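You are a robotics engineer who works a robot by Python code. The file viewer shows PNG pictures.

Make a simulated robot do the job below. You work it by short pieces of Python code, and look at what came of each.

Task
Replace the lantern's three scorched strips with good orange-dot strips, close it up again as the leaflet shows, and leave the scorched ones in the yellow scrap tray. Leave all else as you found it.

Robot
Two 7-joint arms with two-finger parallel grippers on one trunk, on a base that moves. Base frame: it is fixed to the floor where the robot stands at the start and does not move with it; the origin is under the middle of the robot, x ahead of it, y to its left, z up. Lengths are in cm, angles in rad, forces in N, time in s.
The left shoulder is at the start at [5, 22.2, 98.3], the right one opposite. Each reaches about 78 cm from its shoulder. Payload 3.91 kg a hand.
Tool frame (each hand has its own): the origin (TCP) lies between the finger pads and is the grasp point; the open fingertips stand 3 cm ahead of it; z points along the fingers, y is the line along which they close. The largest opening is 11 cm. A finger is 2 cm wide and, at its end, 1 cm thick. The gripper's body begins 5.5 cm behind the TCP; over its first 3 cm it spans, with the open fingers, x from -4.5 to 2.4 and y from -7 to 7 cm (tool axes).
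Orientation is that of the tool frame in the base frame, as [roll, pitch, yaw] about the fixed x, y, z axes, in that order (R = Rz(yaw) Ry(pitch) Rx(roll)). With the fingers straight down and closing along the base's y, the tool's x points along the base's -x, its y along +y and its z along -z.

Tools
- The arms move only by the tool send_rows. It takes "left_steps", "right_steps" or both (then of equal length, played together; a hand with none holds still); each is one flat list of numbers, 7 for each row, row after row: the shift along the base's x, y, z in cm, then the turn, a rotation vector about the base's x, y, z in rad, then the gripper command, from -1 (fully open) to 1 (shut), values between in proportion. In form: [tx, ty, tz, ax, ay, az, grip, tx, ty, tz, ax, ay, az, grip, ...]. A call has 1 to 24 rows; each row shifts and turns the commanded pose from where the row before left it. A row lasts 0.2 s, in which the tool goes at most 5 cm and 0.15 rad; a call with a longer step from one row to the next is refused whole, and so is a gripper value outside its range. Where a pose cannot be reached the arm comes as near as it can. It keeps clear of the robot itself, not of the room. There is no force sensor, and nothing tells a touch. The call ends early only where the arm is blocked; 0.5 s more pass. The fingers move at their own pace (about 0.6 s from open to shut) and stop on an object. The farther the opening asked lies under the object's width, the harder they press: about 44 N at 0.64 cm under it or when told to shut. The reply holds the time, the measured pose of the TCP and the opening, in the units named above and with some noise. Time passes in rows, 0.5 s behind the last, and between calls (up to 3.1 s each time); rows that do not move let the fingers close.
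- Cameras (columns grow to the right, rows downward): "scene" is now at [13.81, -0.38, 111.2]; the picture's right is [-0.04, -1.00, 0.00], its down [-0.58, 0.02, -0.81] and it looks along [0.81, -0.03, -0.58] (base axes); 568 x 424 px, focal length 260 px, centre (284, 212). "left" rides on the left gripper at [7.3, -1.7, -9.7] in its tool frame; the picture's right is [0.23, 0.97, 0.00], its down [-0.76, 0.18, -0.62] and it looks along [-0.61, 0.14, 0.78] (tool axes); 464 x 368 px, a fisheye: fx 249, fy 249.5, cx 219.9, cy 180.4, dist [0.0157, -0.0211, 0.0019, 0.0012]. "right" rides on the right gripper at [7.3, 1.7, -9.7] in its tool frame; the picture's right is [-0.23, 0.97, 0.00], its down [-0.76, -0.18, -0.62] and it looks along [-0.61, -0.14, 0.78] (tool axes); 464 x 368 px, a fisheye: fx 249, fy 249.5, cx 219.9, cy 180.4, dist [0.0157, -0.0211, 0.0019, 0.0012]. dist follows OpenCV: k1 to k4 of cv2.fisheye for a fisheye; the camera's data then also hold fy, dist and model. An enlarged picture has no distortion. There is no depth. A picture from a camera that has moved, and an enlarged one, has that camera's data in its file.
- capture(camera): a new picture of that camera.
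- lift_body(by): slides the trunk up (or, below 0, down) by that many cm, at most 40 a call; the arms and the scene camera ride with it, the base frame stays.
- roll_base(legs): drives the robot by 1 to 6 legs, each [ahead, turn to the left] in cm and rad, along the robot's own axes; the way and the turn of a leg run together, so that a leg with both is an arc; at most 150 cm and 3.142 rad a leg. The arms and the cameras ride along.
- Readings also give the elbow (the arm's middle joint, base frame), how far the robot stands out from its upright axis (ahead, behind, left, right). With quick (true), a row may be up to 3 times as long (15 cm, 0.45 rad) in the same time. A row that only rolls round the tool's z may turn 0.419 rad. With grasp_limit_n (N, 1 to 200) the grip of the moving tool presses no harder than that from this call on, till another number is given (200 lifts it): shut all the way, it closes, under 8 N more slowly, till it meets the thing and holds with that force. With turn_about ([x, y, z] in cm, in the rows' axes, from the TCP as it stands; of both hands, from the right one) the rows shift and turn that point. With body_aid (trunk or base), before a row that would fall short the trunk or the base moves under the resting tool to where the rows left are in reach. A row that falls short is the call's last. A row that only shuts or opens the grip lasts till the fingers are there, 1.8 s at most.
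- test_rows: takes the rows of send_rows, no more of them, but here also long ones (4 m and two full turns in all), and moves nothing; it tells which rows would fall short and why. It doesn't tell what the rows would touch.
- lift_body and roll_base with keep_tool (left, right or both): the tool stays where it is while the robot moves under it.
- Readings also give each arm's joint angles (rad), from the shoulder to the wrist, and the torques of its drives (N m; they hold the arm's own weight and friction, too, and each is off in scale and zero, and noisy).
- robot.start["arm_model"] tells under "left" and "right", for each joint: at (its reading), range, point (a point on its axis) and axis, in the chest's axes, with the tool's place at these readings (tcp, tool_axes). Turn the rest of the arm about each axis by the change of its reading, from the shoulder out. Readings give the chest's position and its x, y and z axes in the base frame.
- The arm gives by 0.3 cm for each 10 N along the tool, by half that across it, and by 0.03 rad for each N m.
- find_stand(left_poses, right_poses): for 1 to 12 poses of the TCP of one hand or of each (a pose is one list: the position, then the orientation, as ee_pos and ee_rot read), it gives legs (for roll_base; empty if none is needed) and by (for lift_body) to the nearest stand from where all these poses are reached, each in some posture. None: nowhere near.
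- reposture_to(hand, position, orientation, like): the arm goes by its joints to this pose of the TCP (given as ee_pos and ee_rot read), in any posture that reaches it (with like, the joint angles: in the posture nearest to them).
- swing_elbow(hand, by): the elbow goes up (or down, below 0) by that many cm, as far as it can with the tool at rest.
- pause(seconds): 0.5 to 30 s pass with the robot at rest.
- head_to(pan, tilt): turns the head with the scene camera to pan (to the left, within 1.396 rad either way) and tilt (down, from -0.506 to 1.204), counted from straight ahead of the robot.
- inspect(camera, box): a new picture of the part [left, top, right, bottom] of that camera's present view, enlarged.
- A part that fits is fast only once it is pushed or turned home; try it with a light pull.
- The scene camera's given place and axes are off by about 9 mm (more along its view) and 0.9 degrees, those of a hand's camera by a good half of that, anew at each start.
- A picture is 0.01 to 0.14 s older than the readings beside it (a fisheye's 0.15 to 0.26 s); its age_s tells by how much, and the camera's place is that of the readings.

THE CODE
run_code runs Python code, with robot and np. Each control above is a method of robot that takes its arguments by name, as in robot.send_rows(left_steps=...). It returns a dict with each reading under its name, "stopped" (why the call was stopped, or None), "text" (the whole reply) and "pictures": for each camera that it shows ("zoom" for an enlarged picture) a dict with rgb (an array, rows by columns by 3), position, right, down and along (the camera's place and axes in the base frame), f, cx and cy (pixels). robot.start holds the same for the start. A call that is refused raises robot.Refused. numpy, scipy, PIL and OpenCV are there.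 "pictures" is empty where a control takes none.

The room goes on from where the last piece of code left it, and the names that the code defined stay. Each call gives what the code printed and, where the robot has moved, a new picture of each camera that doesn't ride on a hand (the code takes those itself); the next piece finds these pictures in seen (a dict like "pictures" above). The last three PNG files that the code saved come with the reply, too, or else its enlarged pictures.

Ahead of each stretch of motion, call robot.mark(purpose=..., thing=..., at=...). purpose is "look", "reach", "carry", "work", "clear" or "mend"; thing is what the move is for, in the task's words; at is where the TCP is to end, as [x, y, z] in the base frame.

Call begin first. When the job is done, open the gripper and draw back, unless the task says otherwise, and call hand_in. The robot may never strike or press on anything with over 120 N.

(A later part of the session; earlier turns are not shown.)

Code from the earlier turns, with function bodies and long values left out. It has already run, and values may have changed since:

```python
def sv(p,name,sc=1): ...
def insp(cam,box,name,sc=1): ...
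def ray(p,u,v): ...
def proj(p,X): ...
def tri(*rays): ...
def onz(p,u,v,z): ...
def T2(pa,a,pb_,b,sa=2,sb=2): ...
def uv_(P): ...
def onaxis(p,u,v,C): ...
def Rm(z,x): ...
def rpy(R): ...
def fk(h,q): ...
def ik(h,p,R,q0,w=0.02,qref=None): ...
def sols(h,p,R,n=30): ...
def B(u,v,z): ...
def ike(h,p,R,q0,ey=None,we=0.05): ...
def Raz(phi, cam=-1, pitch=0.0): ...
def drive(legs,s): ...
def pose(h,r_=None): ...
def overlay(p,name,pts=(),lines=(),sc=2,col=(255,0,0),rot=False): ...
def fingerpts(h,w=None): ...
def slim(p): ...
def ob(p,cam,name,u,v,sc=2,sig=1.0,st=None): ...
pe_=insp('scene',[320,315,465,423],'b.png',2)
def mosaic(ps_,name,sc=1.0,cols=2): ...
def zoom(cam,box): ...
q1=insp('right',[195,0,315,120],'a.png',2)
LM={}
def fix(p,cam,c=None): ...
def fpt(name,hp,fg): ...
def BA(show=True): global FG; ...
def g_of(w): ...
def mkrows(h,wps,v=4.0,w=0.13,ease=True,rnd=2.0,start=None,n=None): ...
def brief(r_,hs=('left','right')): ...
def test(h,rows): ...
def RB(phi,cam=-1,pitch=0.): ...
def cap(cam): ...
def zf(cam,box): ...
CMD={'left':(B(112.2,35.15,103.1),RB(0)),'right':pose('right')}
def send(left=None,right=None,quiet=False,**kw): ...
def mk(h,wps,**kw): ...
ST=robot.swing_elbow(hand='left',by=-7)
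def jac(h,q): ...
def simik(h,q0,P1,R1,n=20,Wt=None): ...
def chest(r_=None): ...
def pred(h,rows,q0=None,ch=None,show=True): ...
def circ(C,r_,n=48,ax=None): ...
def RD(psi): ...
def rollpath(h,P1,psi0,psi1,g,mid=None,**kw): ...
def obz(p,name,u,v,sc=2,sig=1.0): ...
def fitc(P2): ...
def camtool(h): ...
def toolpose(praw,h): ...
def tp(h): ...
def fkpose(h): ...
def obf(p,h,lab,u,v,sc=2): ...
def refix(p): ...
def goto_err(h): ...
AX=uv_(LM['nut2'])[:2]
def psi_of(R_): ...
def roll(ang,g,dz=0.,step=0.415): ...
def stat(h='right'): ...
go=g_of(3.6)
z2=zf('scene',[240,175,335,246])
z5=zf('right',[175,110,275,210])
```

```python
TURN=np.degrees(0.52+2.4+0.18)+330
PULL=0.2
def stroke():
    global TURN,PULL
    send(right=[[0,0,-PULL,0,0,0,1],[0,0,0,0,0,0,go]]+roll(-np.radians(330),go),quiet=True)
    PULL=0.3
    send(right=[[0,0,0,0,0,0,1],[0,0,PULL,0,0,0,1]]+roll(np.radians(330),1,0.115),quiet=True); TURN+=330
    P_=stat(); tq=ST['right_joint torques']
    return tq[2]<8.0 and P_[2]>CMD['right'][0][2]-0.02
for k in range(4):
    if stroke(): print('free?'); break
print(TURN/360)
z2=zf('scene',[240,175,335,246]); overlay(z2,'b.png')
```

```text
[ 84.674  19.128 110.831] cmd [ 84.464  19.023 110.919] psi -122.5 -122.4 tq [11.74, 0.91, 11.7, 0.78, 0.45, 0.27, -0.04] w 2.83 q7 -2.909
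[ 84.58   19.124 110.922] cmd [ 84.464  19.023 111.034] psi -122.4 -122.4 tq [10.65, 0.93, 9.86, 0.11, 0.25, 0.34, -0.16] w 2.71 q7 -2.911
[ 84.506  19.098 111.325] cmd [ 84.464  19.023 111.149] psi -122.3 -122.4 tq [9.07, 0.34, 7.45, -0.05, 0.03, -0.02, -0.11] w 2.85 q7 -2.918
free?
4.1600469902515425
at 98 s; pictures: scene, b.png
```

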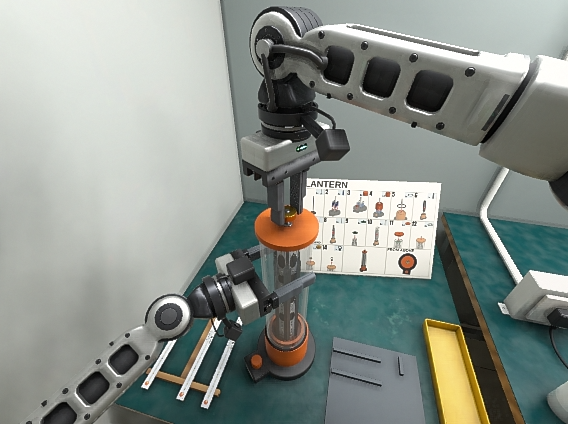

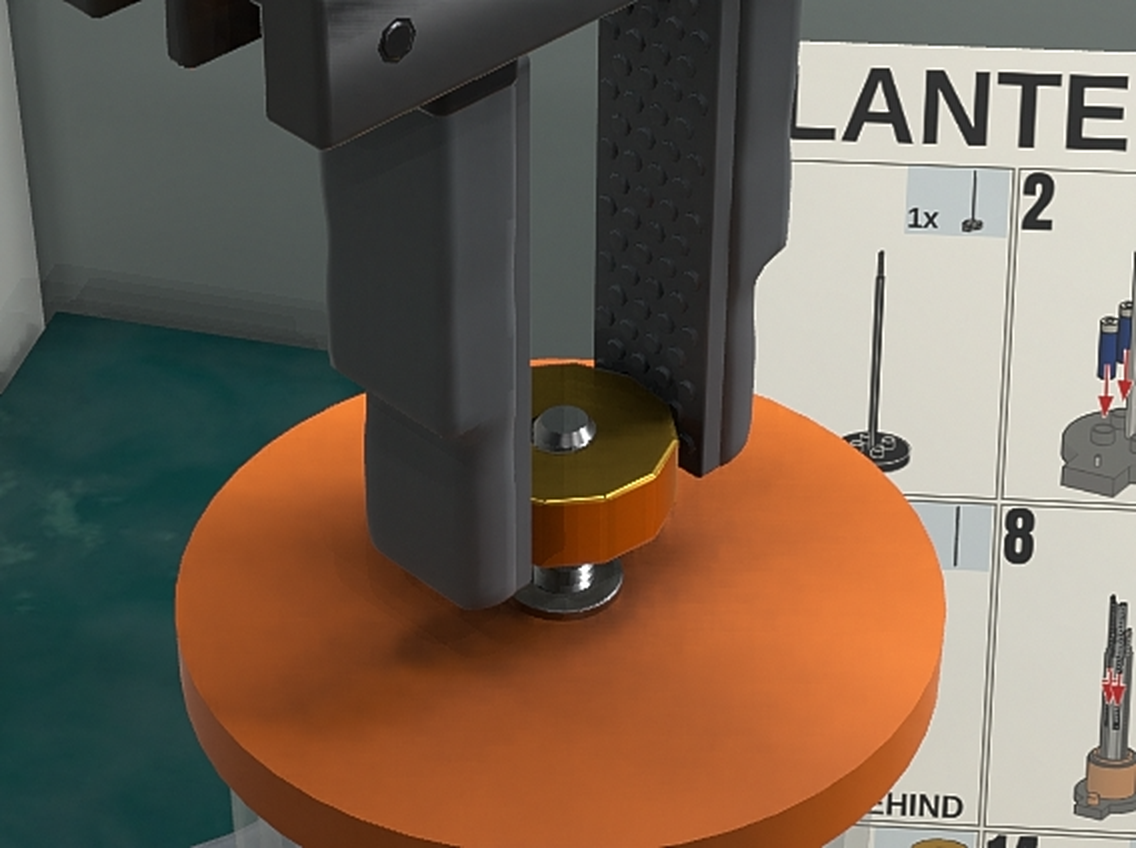

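```python
robot.mark(purpose='work',thing='lift brass nut off the rod',at=list(B(*AX,114.5)))
send(right=[[0,0,0.3,0,0,0,1],[0,0,0.4,0,0,0,1]],quiet=True); P_=stat()
if P_[2]>CMD['right'][0][2]-0.1:
    NUTP=B(75.5,-9,70.15)
    rows=mk('right',[(CMD['right'][0]+[0,0,1.6],None,1),(CMD['right'][0]+[0,0,3.2],None,1)],v=1.2,ease=False)
    send(right=rows,quiet=True); stat()
    z2=zf('scene',[240,175,335,246]); overlay(z2,'b.png')
    z5=zf('right',[175,110,275,210]); overlay(z5,'c.png')
```

```text
[ 84.476  18.939 111.928] cmd [ 84.464  19.023 111.849] psi -122.5 -122.4 tq [9.42, 0.37, 8.23, 0.85, 0.36, 0.07, -0.03] w 2.85 q7 -2.915
[ 84.57   18.998 115.275] cmd [ 84.464  19.023 115.049] psi -122.4 -122.4 tq [8.66, 0.88, 7.3, 0.51, 0.02, 0.02, -0.05] w 2.85 q7 -2.939
at 100 s; pictures: scene, b.png, c.png
```

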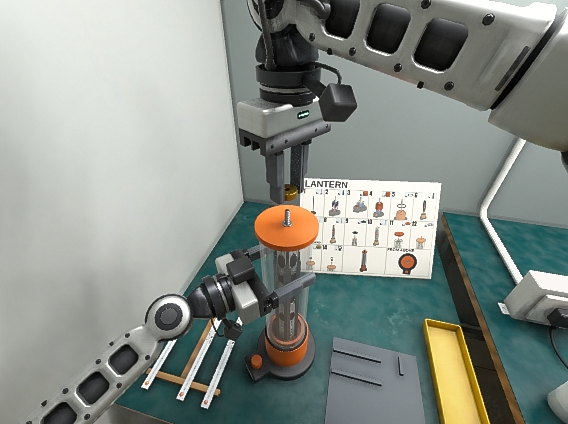

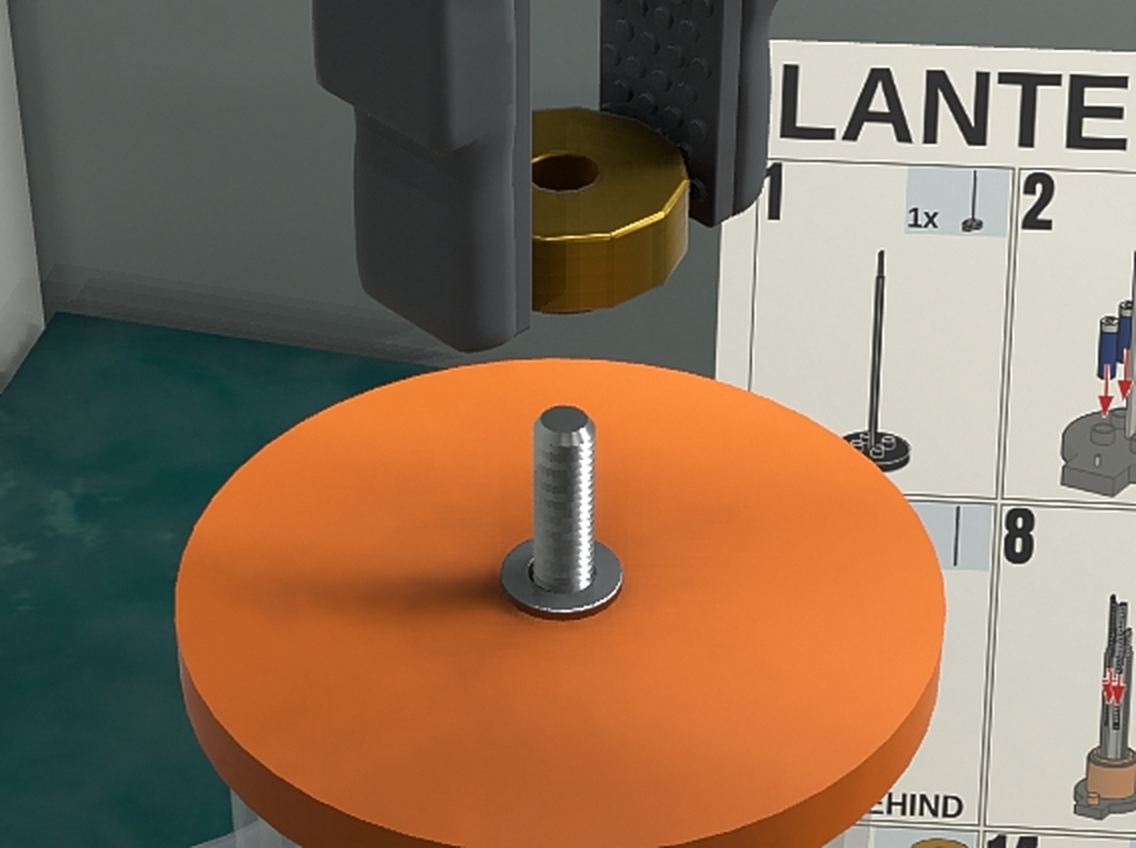

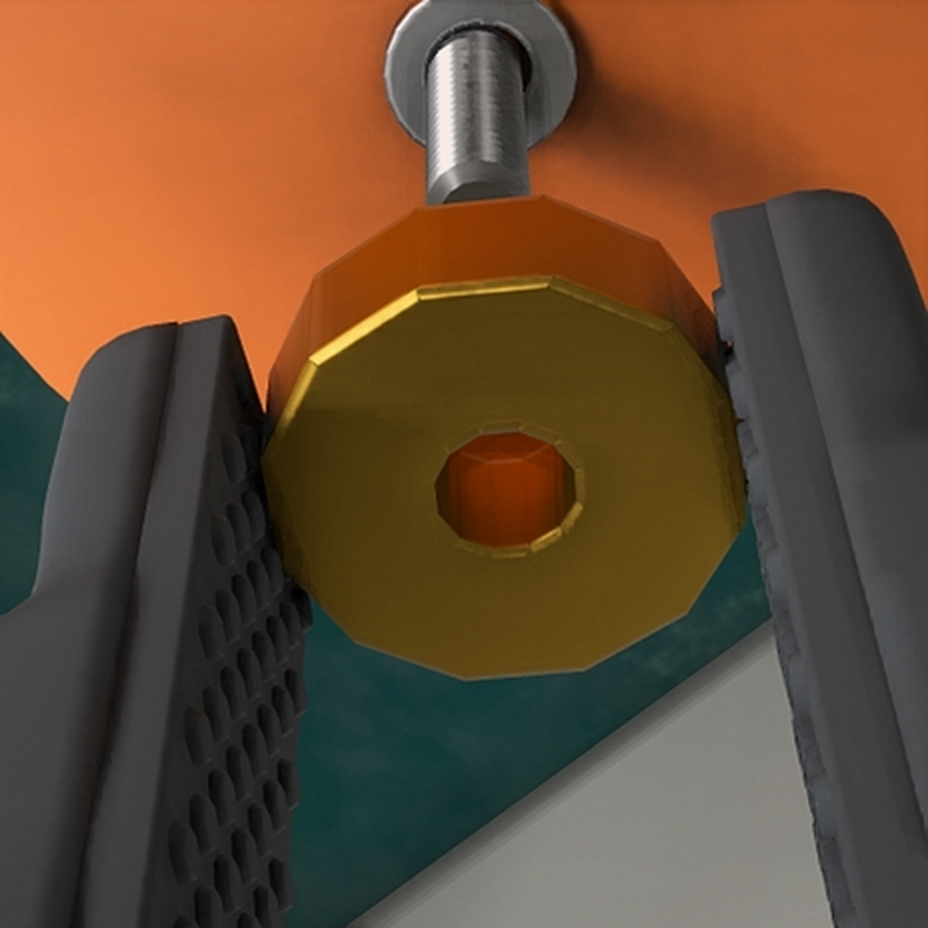

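```python
NUTREF=z5
rows=mk('right',[(B(80,5,114),RD(215),1),(B(76,-7,100),RD(190),1),(B(75.5,-9,80),RD(180),1),(B(75.5,-9,71.5),None,1)],v=4.5)
o=pred('right',rows); print(test('right',rows))
robot.mark(purpose='carry',thing='brass nut to the parts plate',at=list(NUTP))
send(right=rows); stat()
send(right=[[0,0,-.7,0,0,0,1],[0,0,-.4,0,0,0,1],[0,0,-.25,0,0,0,1]]); stat()
z5=zf('right',[140,20,340,220]); overlay(z5,'c.png')
```

```text
right rows 16: q end [ 1.01  0.68 -1.84  1.64 -2.13  1.02 -1.96] margin 0.16 (j7) maxdq 0.21 elbow v -34.2..-9.0 z>=106.5 end [ 64.9 -30.5 106.5] wrist v<=17.0 err 0.00
every row is in reach
t 103.7 stopped None
 right uvz [75.493 -8.92  71.4  ] z-axis [ 0.002  0.004 -1.   ] x-axis [-1.    -0.003 -0.002] w 2.85 q [ 1.02  0.68 -1.87  1.63 -2.12  1.   -1.96] tq [ 6.99  1.19  6.25  3.13  0.11  0.13 -0.1 ] elbow [ 64.9 -30.3 106.8]
  meas-cmd right [-0.007  0.08  -0.1  ] [ 3.595 -1.995  2.596]
[75.629 -8.963 71.659] cmd [75.5 -9.  71.5] psi -179.8 180.0 tq [6.99, 1.19, 6.25, 3.13, 0.11, 0.13, -0.1] w 2.85 q7 -1.962
t 104.6 stopped None
 right uvz [75.577 -9.016 70.26 ] z-axis [ 0.002  0.003 -1.   ] x-axis [-1.    -0.001 -0.002] w 2.85 q [ 1.    0.66 -1.87  1.58 -2.13  0.97 -1.97] tq [ 6.65  0.89  6.02  2.93  0.02 -0.01 -0.09] elbow [ 64.8 -29.7 106.1]
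  meas-cmd right [ 0.077 -0.016  0.11 ] [ 2.593 -1.999  0.595]
[75.594 -9.058 70.303] cmd [75.5  -9.   70.15] psi -179.9 180.0 tq [6.65, 0.89, 6.02, 2.93, 0.02, -0.01, -0.09] w 2.85 q7 -1.972
at 105 s; pictures: scene, c.png
```

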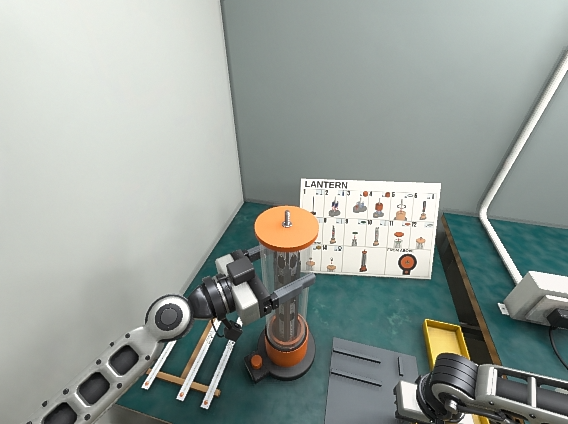

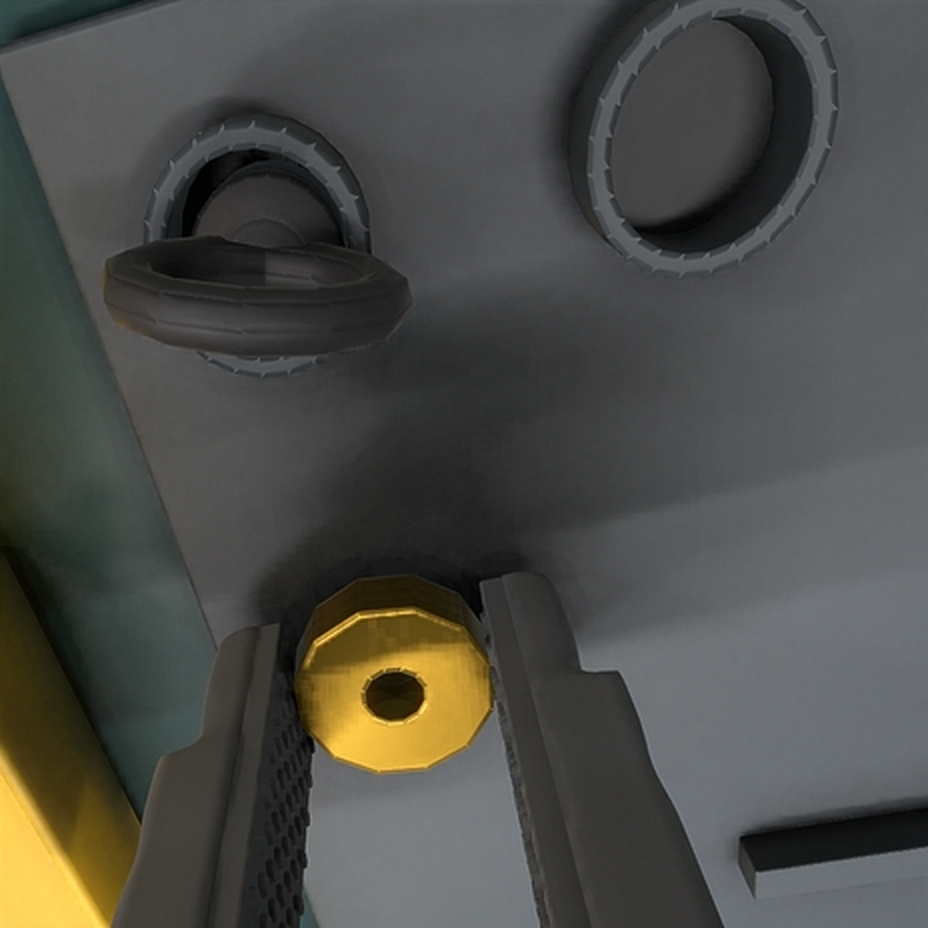

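```python
def touch(h,g,step=0.12,nmax=4,j=3,drop=0.9):
    t0=ST[h+'_joint torques'][j]
    for k in range(nmax):
        send(**{h:[[0,0,-step,0,0,0,g]]},quiet=True); stat(h)
        if t0-ST[h+'_joint torques'][j]>drop: return True
    return False
print(touch('right',1,0.15,3))
NUTPOSE=(CMD['right'][0].copy(),CMD['right'][1].copy()); NUTTP=tp('right')
robot.mark(purpose='clear',thing='brass nut',at=list(NUTP+[0,0,4]))
send(right=[[0,0,0.05,0,0,0,g_of(4)],[0,0,0,0,0,0,g_of(4)]],quiet=True)
z5=zf('right',[175,110,275,210]); overlay(z5,'a.png'); NUTDOWN=z5
AX=np.array([84.6,19.0])
rows=mk('right',[(NUTP+[0,0,6],None,g_of(4.5)),(B(76,-6,100),None,g_of(9)),(B(80,5,114.5),None,-1),(B(*AX,114),None,-1)],v=4.5)
o=pred('right',rows)
robot.mark(purpose='reach',thing='cap',at=list(B(*AX,108.4)))
send(right=rows); stat()
z5=zf('right',[110,60,350,260]); overlay(z5,'c.png',lines=[circ(B(*AX,106.65),5.0)])
z2=zf('scene',[215,160,355,265]); overlay(z2,'b.png',lines=[circ(B(*AX,106.65),5.0)])
```

```text
[75.615 -9.124 70.291] cmd [75.5 -9.  70. ] psi -179.9 180.0 tq [6.32, 0.44, 5.82, 2.94, 0.0, 0.0, -0.03] w 2.85 q7 -1.974
[75.592 -8.97  70.17 ] cmd [75.5  -9.   69.85] psi -180.0 180.0 tq [5.76, -0.11, 5.64, 2.5, 0.08, -0.17, -0.04] w 2.85 q7 -1.97
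[75.594 -8.981 70.17 ] cmd [75.5 -9.  69.7] psi -180.0 180.0 tq [4.59, 0.2, 4.29, 1.38, 0.01, -0.33, -0.13] w 2.85 q7 -1.97
True
right rows 16: q end [ 1.82 -0.15 -1.46  1.03 -1.4   1.75 -1.94] margin 0.23 (j6) maxdq 0.22 elbow v -33.7..-6.8 z>=107.1 end [ 72.8  -6.8 127.5] wrist v<=19.0 err 0.00
t 111.3 stopped None
 right uvz [ 84.585  18.983 113.94 ] z-axis [ 0.005  0.004 -1.   ] x-axis [-1.    -0.006 -0.005] w 10.97 q [ 1.82 -0.14 -1.46  1.04 -1.4   1.75 -1.93] tq [ 8.74  1.51  7.01 -0.23  0.1  -0.01 -0.03] elbow [ 72.5  -6.6 127.6]
  meas-cmd right [-0.015 -0.017 -0.06 ] [ 3.607 -4.99   5.602]
[ 84.643  18.941 114.154] cmd [ 84.6  19.  114. ] psi -179.9 180.0 tq [8.74, 1.51, 7.01, -0.23, 0.1, -0.01, -0.03] w 10.97 q7 -1.934
at 111 s; pictures: scene, a.png, c.png, b.png
```

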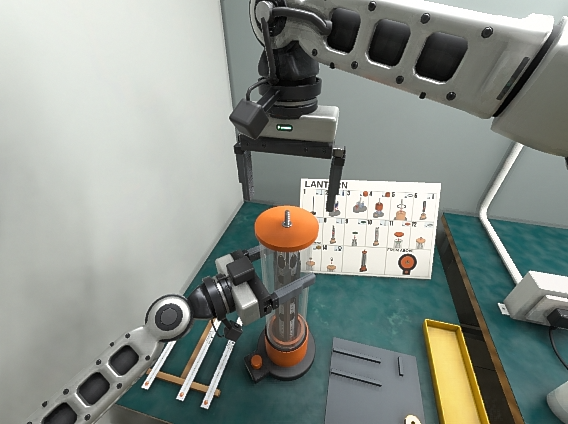

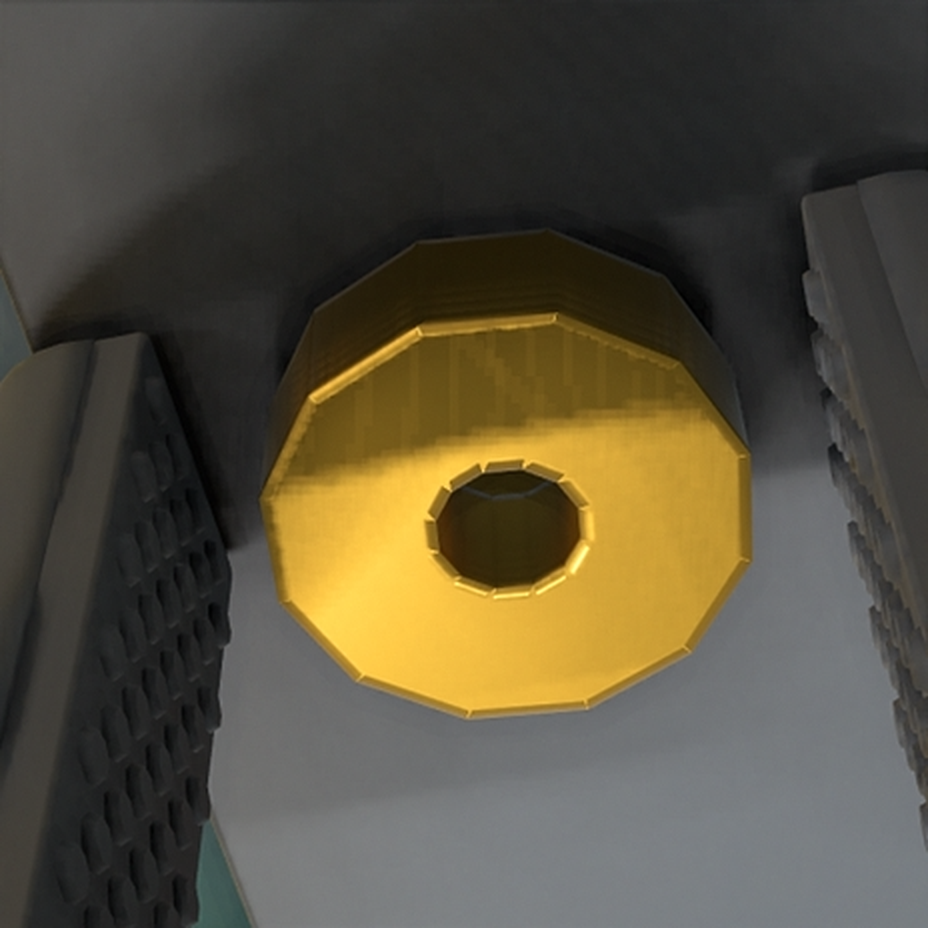

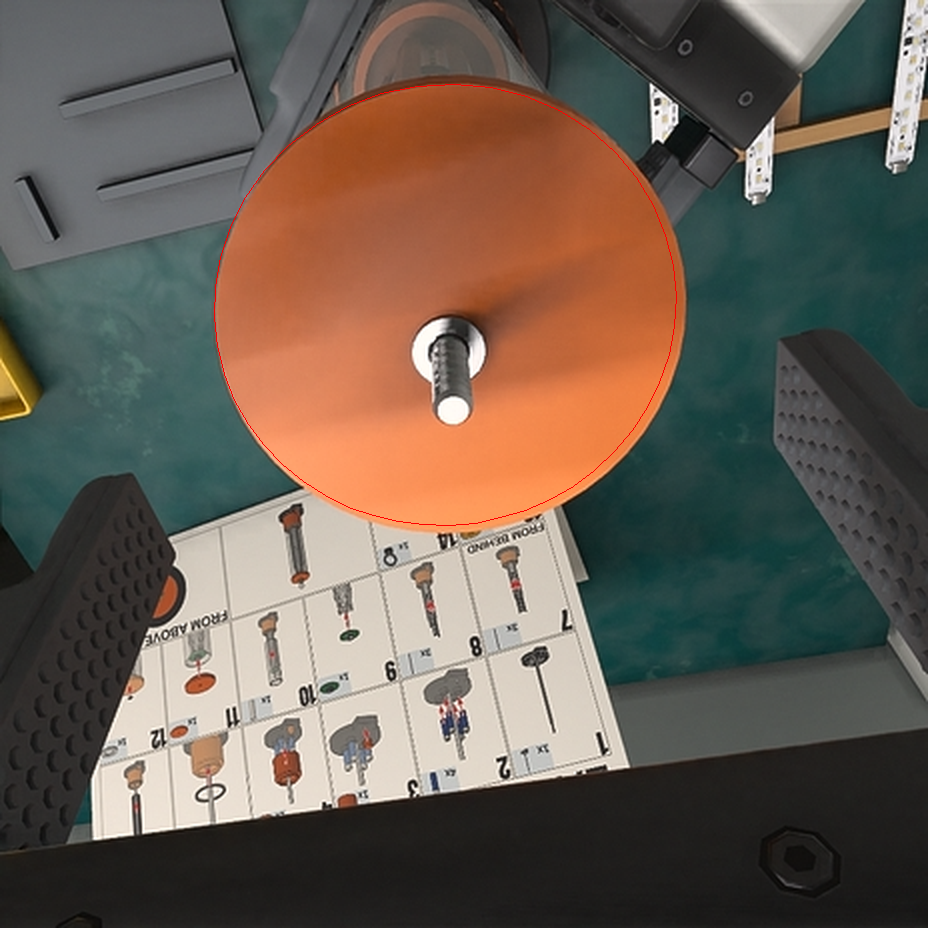

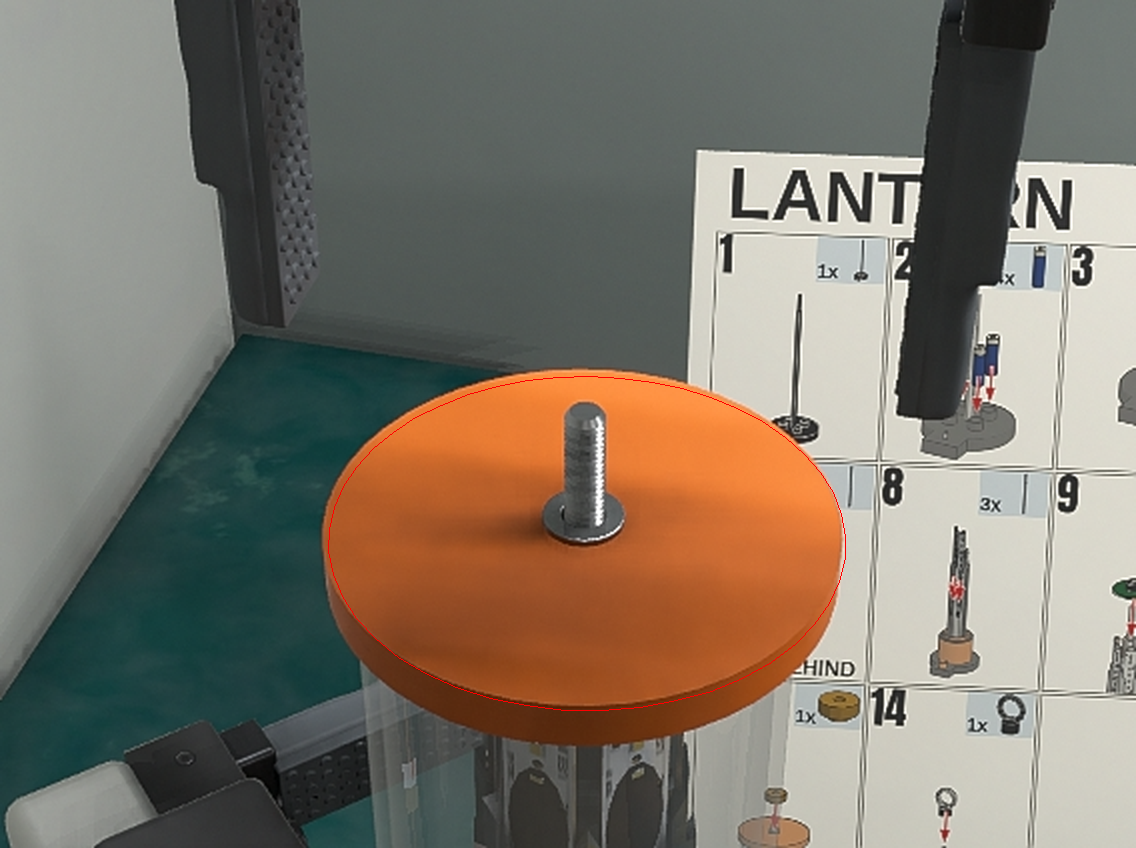

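```python
obz(z5,'wash3',449.5,350);obz(z2,'wash3',584,516);obz(z5,'rod3',453,410);obz(z2,'rod3',585,411);obz(z5,'tip2',757,198);obz(z5,'tip1',899,166)
obz(z5,'plBR',15,270)
obf(z2,'right','++',285,327);obf(z2,'right','-+',318,268);obf(z2,'right','+-',897,414)
BA(); print(uv_(LM['wash3']),uv_(LM['rod3']))
fq1=fix(q1,'right'); fe=fix(pe_,'scene'); z5=refix(z5)
RIDGE=[tri(ray(fq1,a[0]/2,a[1]/2),ray(fe,b[0]/2,b[1]/2)) for a,b in [((298,743),(655,470)),((317,738),(628,463)),((316,838),(640,331)),((334,834),(616,326))]]
print([(uv_(x),e) for x,e in RIDGE])
AX=uv_(LM['wash3'])[:2]; e=goto_err('right'); print(uv_(e))
robot.mark(purpose='reach',thing='washer',at=list(B(*AX,109.65)))
send(right=mk('right',[(B(*AX,112)-B(.07,0,0),None,g_of(5)),(B(*AX,109.85)-B(.07,0,0),None,g_of(2.6))],v=1.3)); stat()
z5=zf('right',[190,105,260,175]); overlay(z5,'c.png')
z2=zf('scene',[240,175,335,246]); overlay(z2,'b.png')
```

```text
scene [-0.128 -0.806  1.042] [4.966 5.216 6.943]
left [ 0.465  0.175 -0.635] [2.147 0.921 3.408]
right [-0.429 -0.336  0.284] [ 1.905 -7.297 -2.662]
FG [0.974 2.962 0.092]
rms cm 0.08012317986905888
[('s', 'R:++', 0.14), ('s', 'plBR', 0.15), ('l', 'ring', 0.32), ('s', 'lfTL', 0.14), ('s', 'lfTR', 0.13), ('l', 'lfTL', 0.16), ('l', 'lfTR', 0.23), ('l', 'lfTL', 0.18), ('l', 'lfTR', 0.13), ('s', 'knob', 0.18), ('r', 'knob', 0.19), ('r', 'dot3', 0.12), ('s', 'R:-+', 0.14)]
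[ 84.641  19.099 106.908] [ 84.739  19.091 109.385]
[(array([85.093, -8.453, 67.167]), [0.05, 0.05]), (array([85.065, -7.693, 67.223]), [0.04, 0.04]), (array([88.975, -8.435, 67.298]), [0.0, 0.0]), (array([88.923, -7.701, 67.39 ]), [0.02, 0.02])]
[ 0.043 -0.059  0.154]
t 112.8 stopped None
 right uvz [ 84.678  19.048 109.94 ] z-axis [ 0.005  0.004 -1.   ] x-axis [-1.    -0.004 -0.005] w 2.65 q [ 1.74 -0.13 -1.51  1.1  -1.44  1.68 -1.91] tq [ 8.8   0.56  7.11  0.05  0.15  0.02 -0.05] elbow [ 73.4  -7.4 125.1]
  meas-cmd right [ 0.107 -0.051  0.09 ] [ 3.602 -4.994  3.602]
[ 84.708  19.163 109.988] cmd [ 84.571  19.099 109.85 ] psi -179.8 180.0 tq [8.8, 0.56, 7.11, 0.05, 0.15, 0.02, -0.05] w 2.65 q7 -1.906
at 113 s; pictures: scene, c.png, b.png
```

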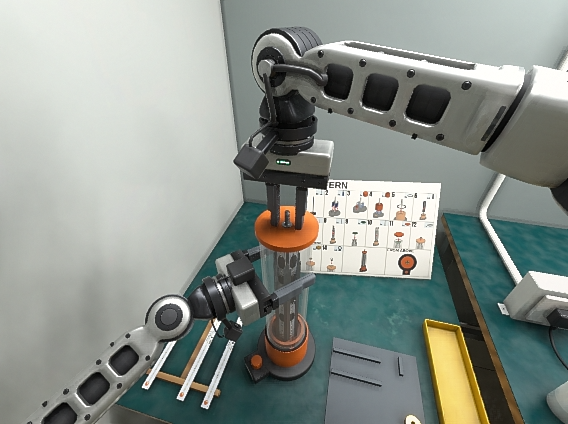

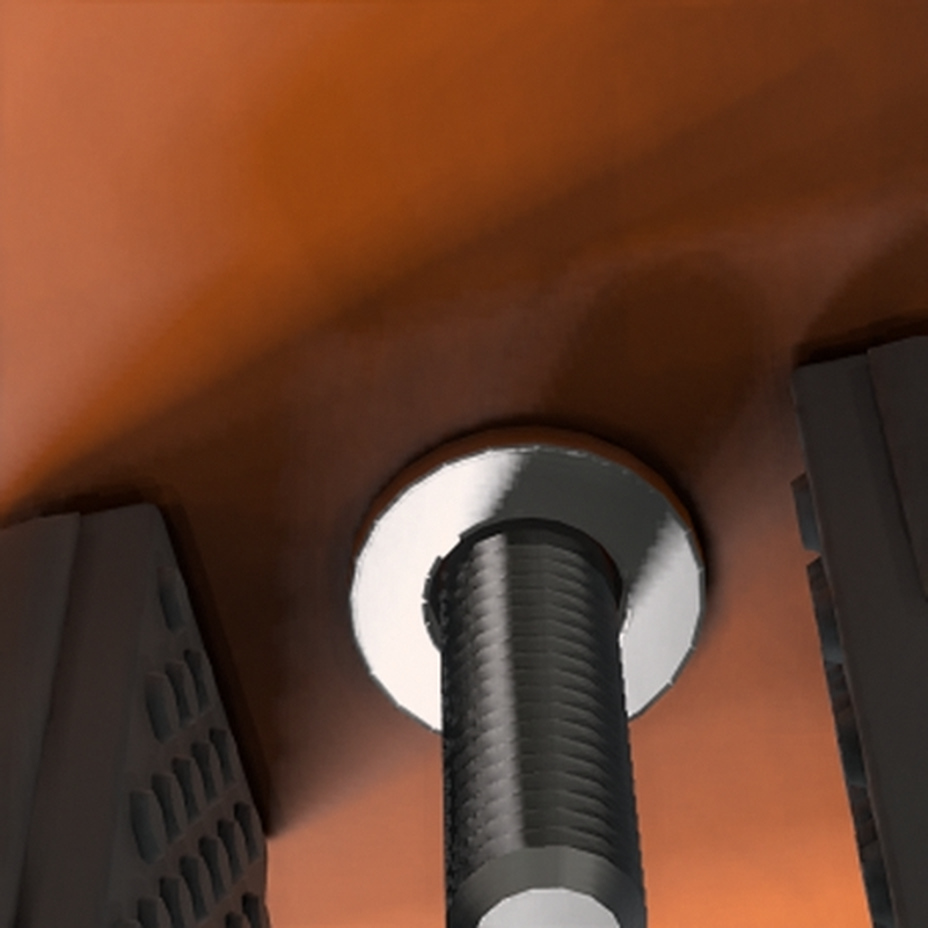

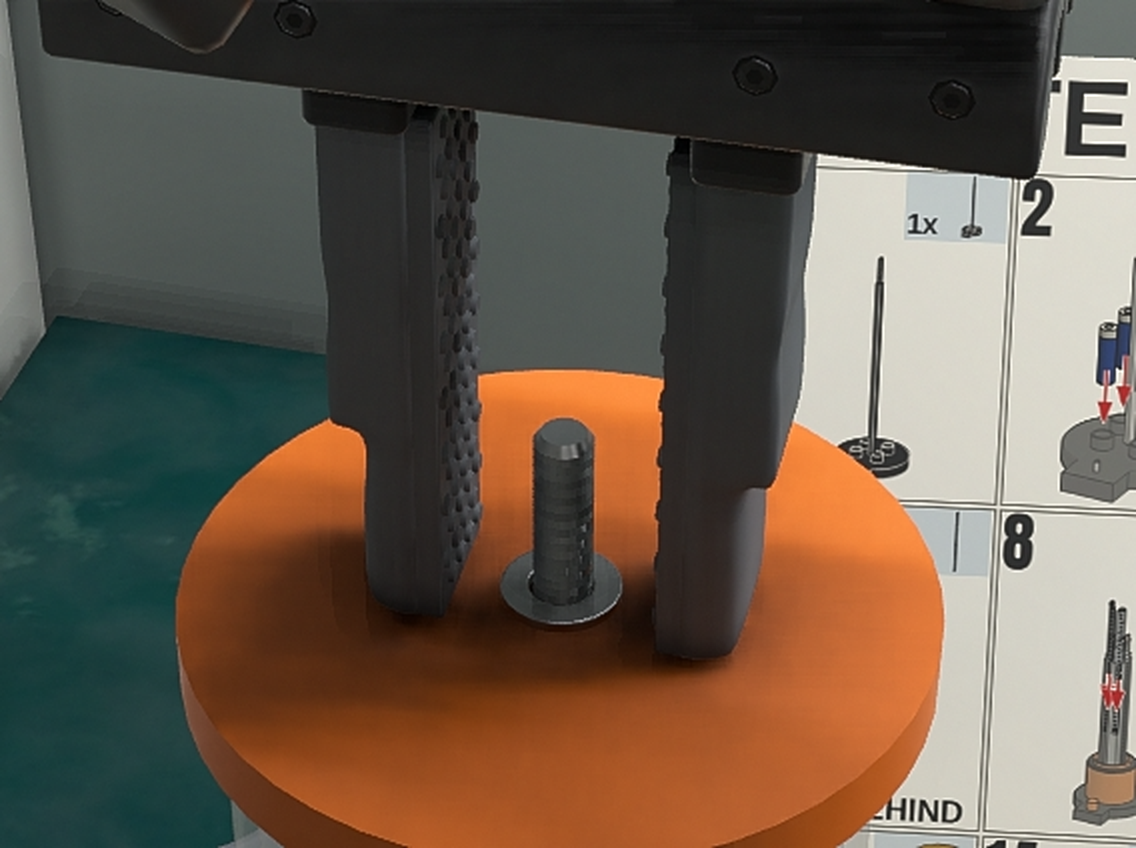

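```python
def fz(h,t0):
    q=np.array(ST[h+'_joint angles']); J=jac(h,q); j=J[2]/100
    dt=np.array(ST[h+'_joint torques'])-t0; sg=np.array([.4,.5,.4,.3,.12,.08,.06])
    return -np.sum(j*dt/sg**2)/np.sum(j*j/sg**2)   # + = pushed upward by the thing
def touch(h,g,step=0.12,nmax=4,F=2.5,t0=None):
    t0=np.array(ST[h+'_joint torques']) if t0 is None else t0
    for k in range(nmax):
        send(**{h:[[0,0,-step,0,0,0,g]]},quiet=True); f=fz(h,t0); print('z',round(tp(h)[0][2],2),'cmd',round(CMD[h][0][2],2),'F',round(f,1))
        if f>F: return True
    return False
gw=g_of(2.6); t0=np.array(ST['right_joint torques'])
print(touch('right',gw,0.12,4,2.0))
send(right=[[0,0,0,0,0,0,1]],grasp_limit_n=8); stat(); print(fz('right',t0))
z5=zf('right',[190,105,260,175]); overlay(z5,'c.png')
z2=zf('scene',[240,175,335,246]); overlay(z2,'b.png')
```

```text
z 109.99 cmd 109.73 F 2.0
z 109.99 cmd 109.61 F 4.4
True
t 115.3 stopped None
 right uvz [ 84.693  19.076 109.92 ] z-axis [ 0.004 -0.003 -1.   ] x-axis [-1.    -0.004 -0.004] w 1.43 q [ 1.74 -0.13 -1.51  1.09 -1.44  1.68 -1.91] tq [ 7.75  0.16  5.66  0.14  0.11 -0.02 -0.11] elbow [ 73.1  -7.4 125.4]
  meas-cmd right [ 0.122 -0.023  0.31 ] [-2.585 -4.005  3.587]
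[ 84.616  19.234 109.855] cmd [ 84.571  19.099 109.61 ] psi -179.8 180.0 tq [7.75, 0.16, 5.66, 0.14, 0.11, -0.02, -0.11] w 1.43 q7 -1.909
3.512377043431959
at 115 s; pictures: scene, c.png, b.png
```

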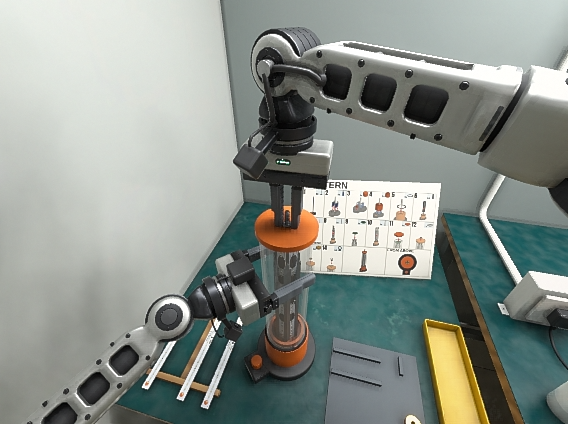

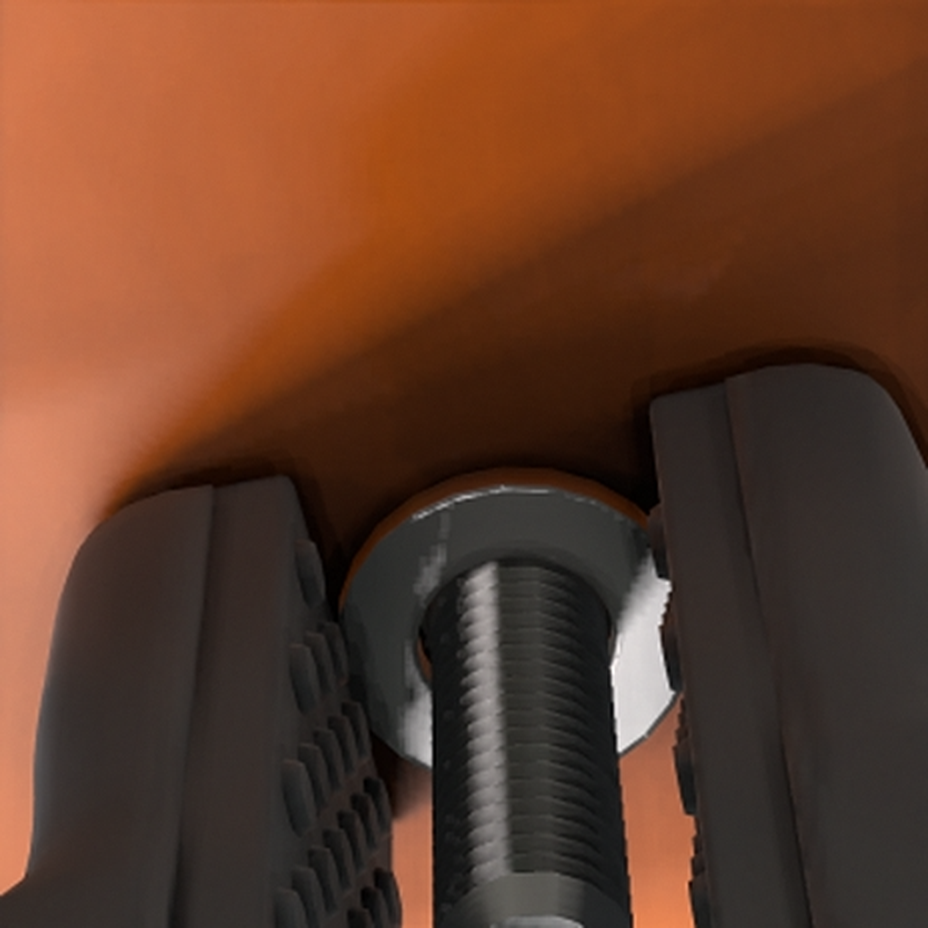

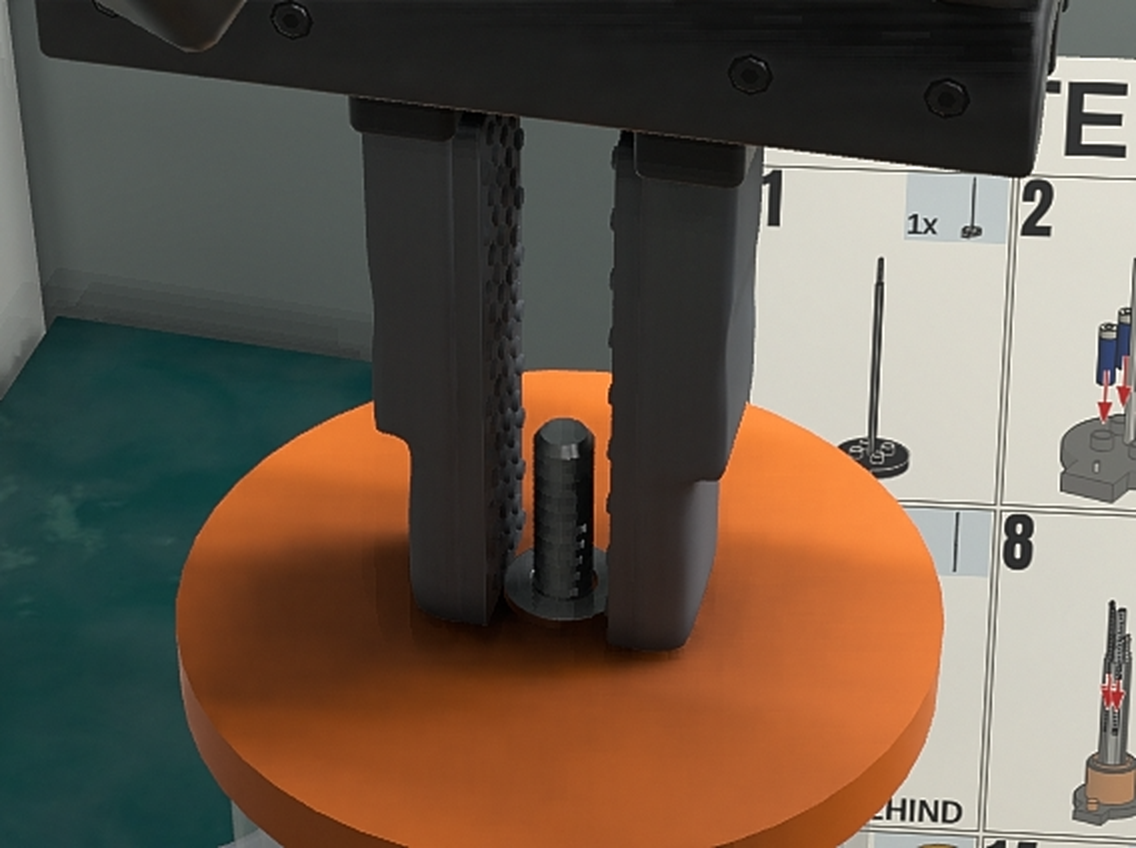

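```python
robot.mark(purpose='work',thing='lift washer off the rod',at=list(B(*AX,113.5)))
send(right=[[0,0,.3,0,0,0,1],[0,0,.4,0,0,0,1],[0,0,.5,0,0,0,1],[0,0,.3,0,0,0,1]],quiet=True); stat(); print(fz('right',t0))
z5=zf('right',[190,105,260,175]); overlay(z5,'c.png')
z2=zf('scene',[240,175,335,246]); overlay(z2,'b.png')
```

```text
[ 84.707  19.151 111.144] cmd [ 84.571  19.099 111.11 ] psi -179.7 180.0 tq [9.34, 0.12, 7.97, -0.19, 0.13, 0.1, -0.09] w 1.43 q7 -1.916
-1.8762594402463448
at 116 s; pictures: scene, c.png, b.png
```

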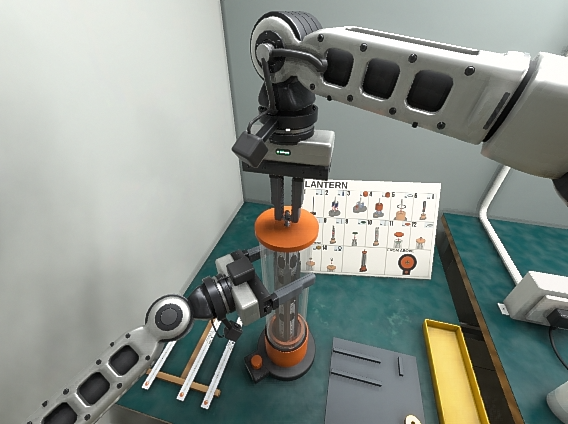

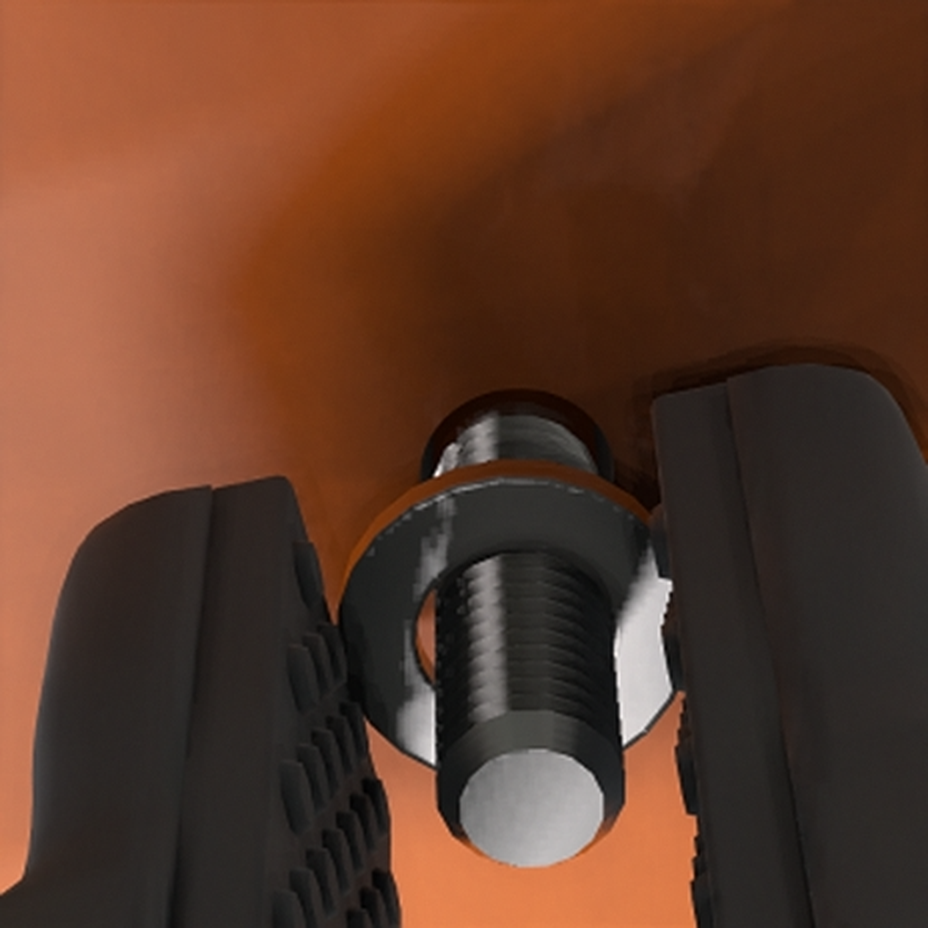

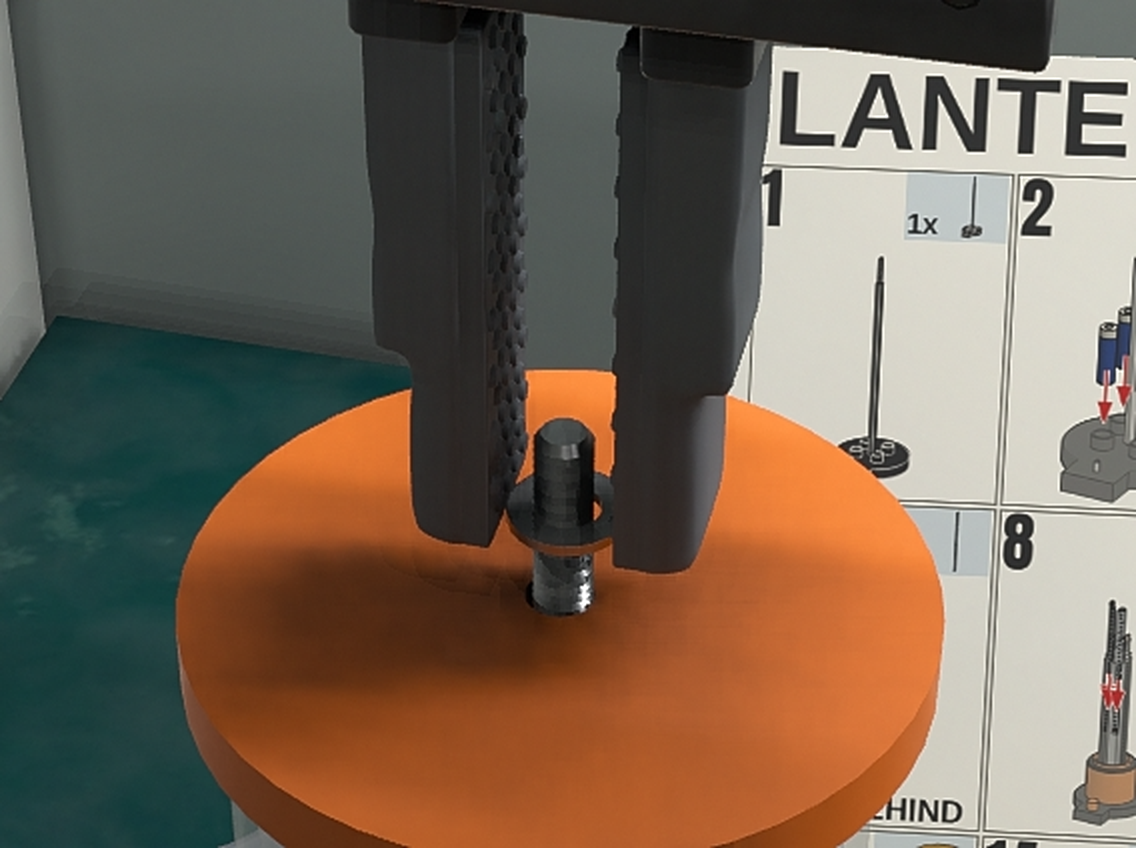

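```python
WREF=z5
P0=CMD['right'][0]
rows=mk('right',[(P0+[0,0,3],None,1)],v=1.0,ease=False)
rows2=mkrows('right',[(B(84,7,114.5),None,1),(B(86,-6,102),None,1),(B(87,-8.07,82),None,1),(B(87,-8.07,71.6),None,1)],v=4.2,start=(P0+[0,0,3],CMD['right'][1]))
rows=np.vstack([rows,rows2]); o=pred('right',rows)
robot.mark(purpose='carry',thing='washer to the parts plate',at=list(B(87,-8.07,70.5)))
send(right=rows); stat()
z5=zf('right',[175,90,275,190]); overlay(z5,'c.png',lines=[[RIDGE[i][0] for i in (0,1,3,2,0)]])
z2=zf('scene',[360,330,455,401]); overlay(z2,'b.png')
```

```text
right rows 19: q end [ 1.06  0.43 -1.75  1.1  -1.85  1.01 -2.35] margin 0.23 (j6) maxdq 0.16 elbow v -29.8..-6.7 z>=106.3 end [ 68.7 -23.9 106.3] wrist v<=19.0 err 0.00
t 120.6 stopped None
 right uvz [87.101 -8.023 71.66 ] z-axis [ 0.004 -0.004 -1.   ] x-axis [-1.    -0.004 -0.004] w 1.43 q [ 1.05  0.44 -1.74  1.1  -1.86  1.02 -2.35] tq [ 8.99  0.4   6.46  1.34 -0.05  0.12 -0.01] elbow [ 68.1 -24.  106.3]
  meas-cmd right [0.101 0.047 0.06 ] [-3.585 -4.006  3.585]
[87.018 -8.041 71.695] cmd [87.   -8.07 71.6 ] psi -179.9 180.0 tq [8.99, 0.4, 6.46, 1.34, -0.05, 0.12, -0.01] w 1.43 q7 -2.354
at 121 s; pictures: scene, c.png, b.png
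```

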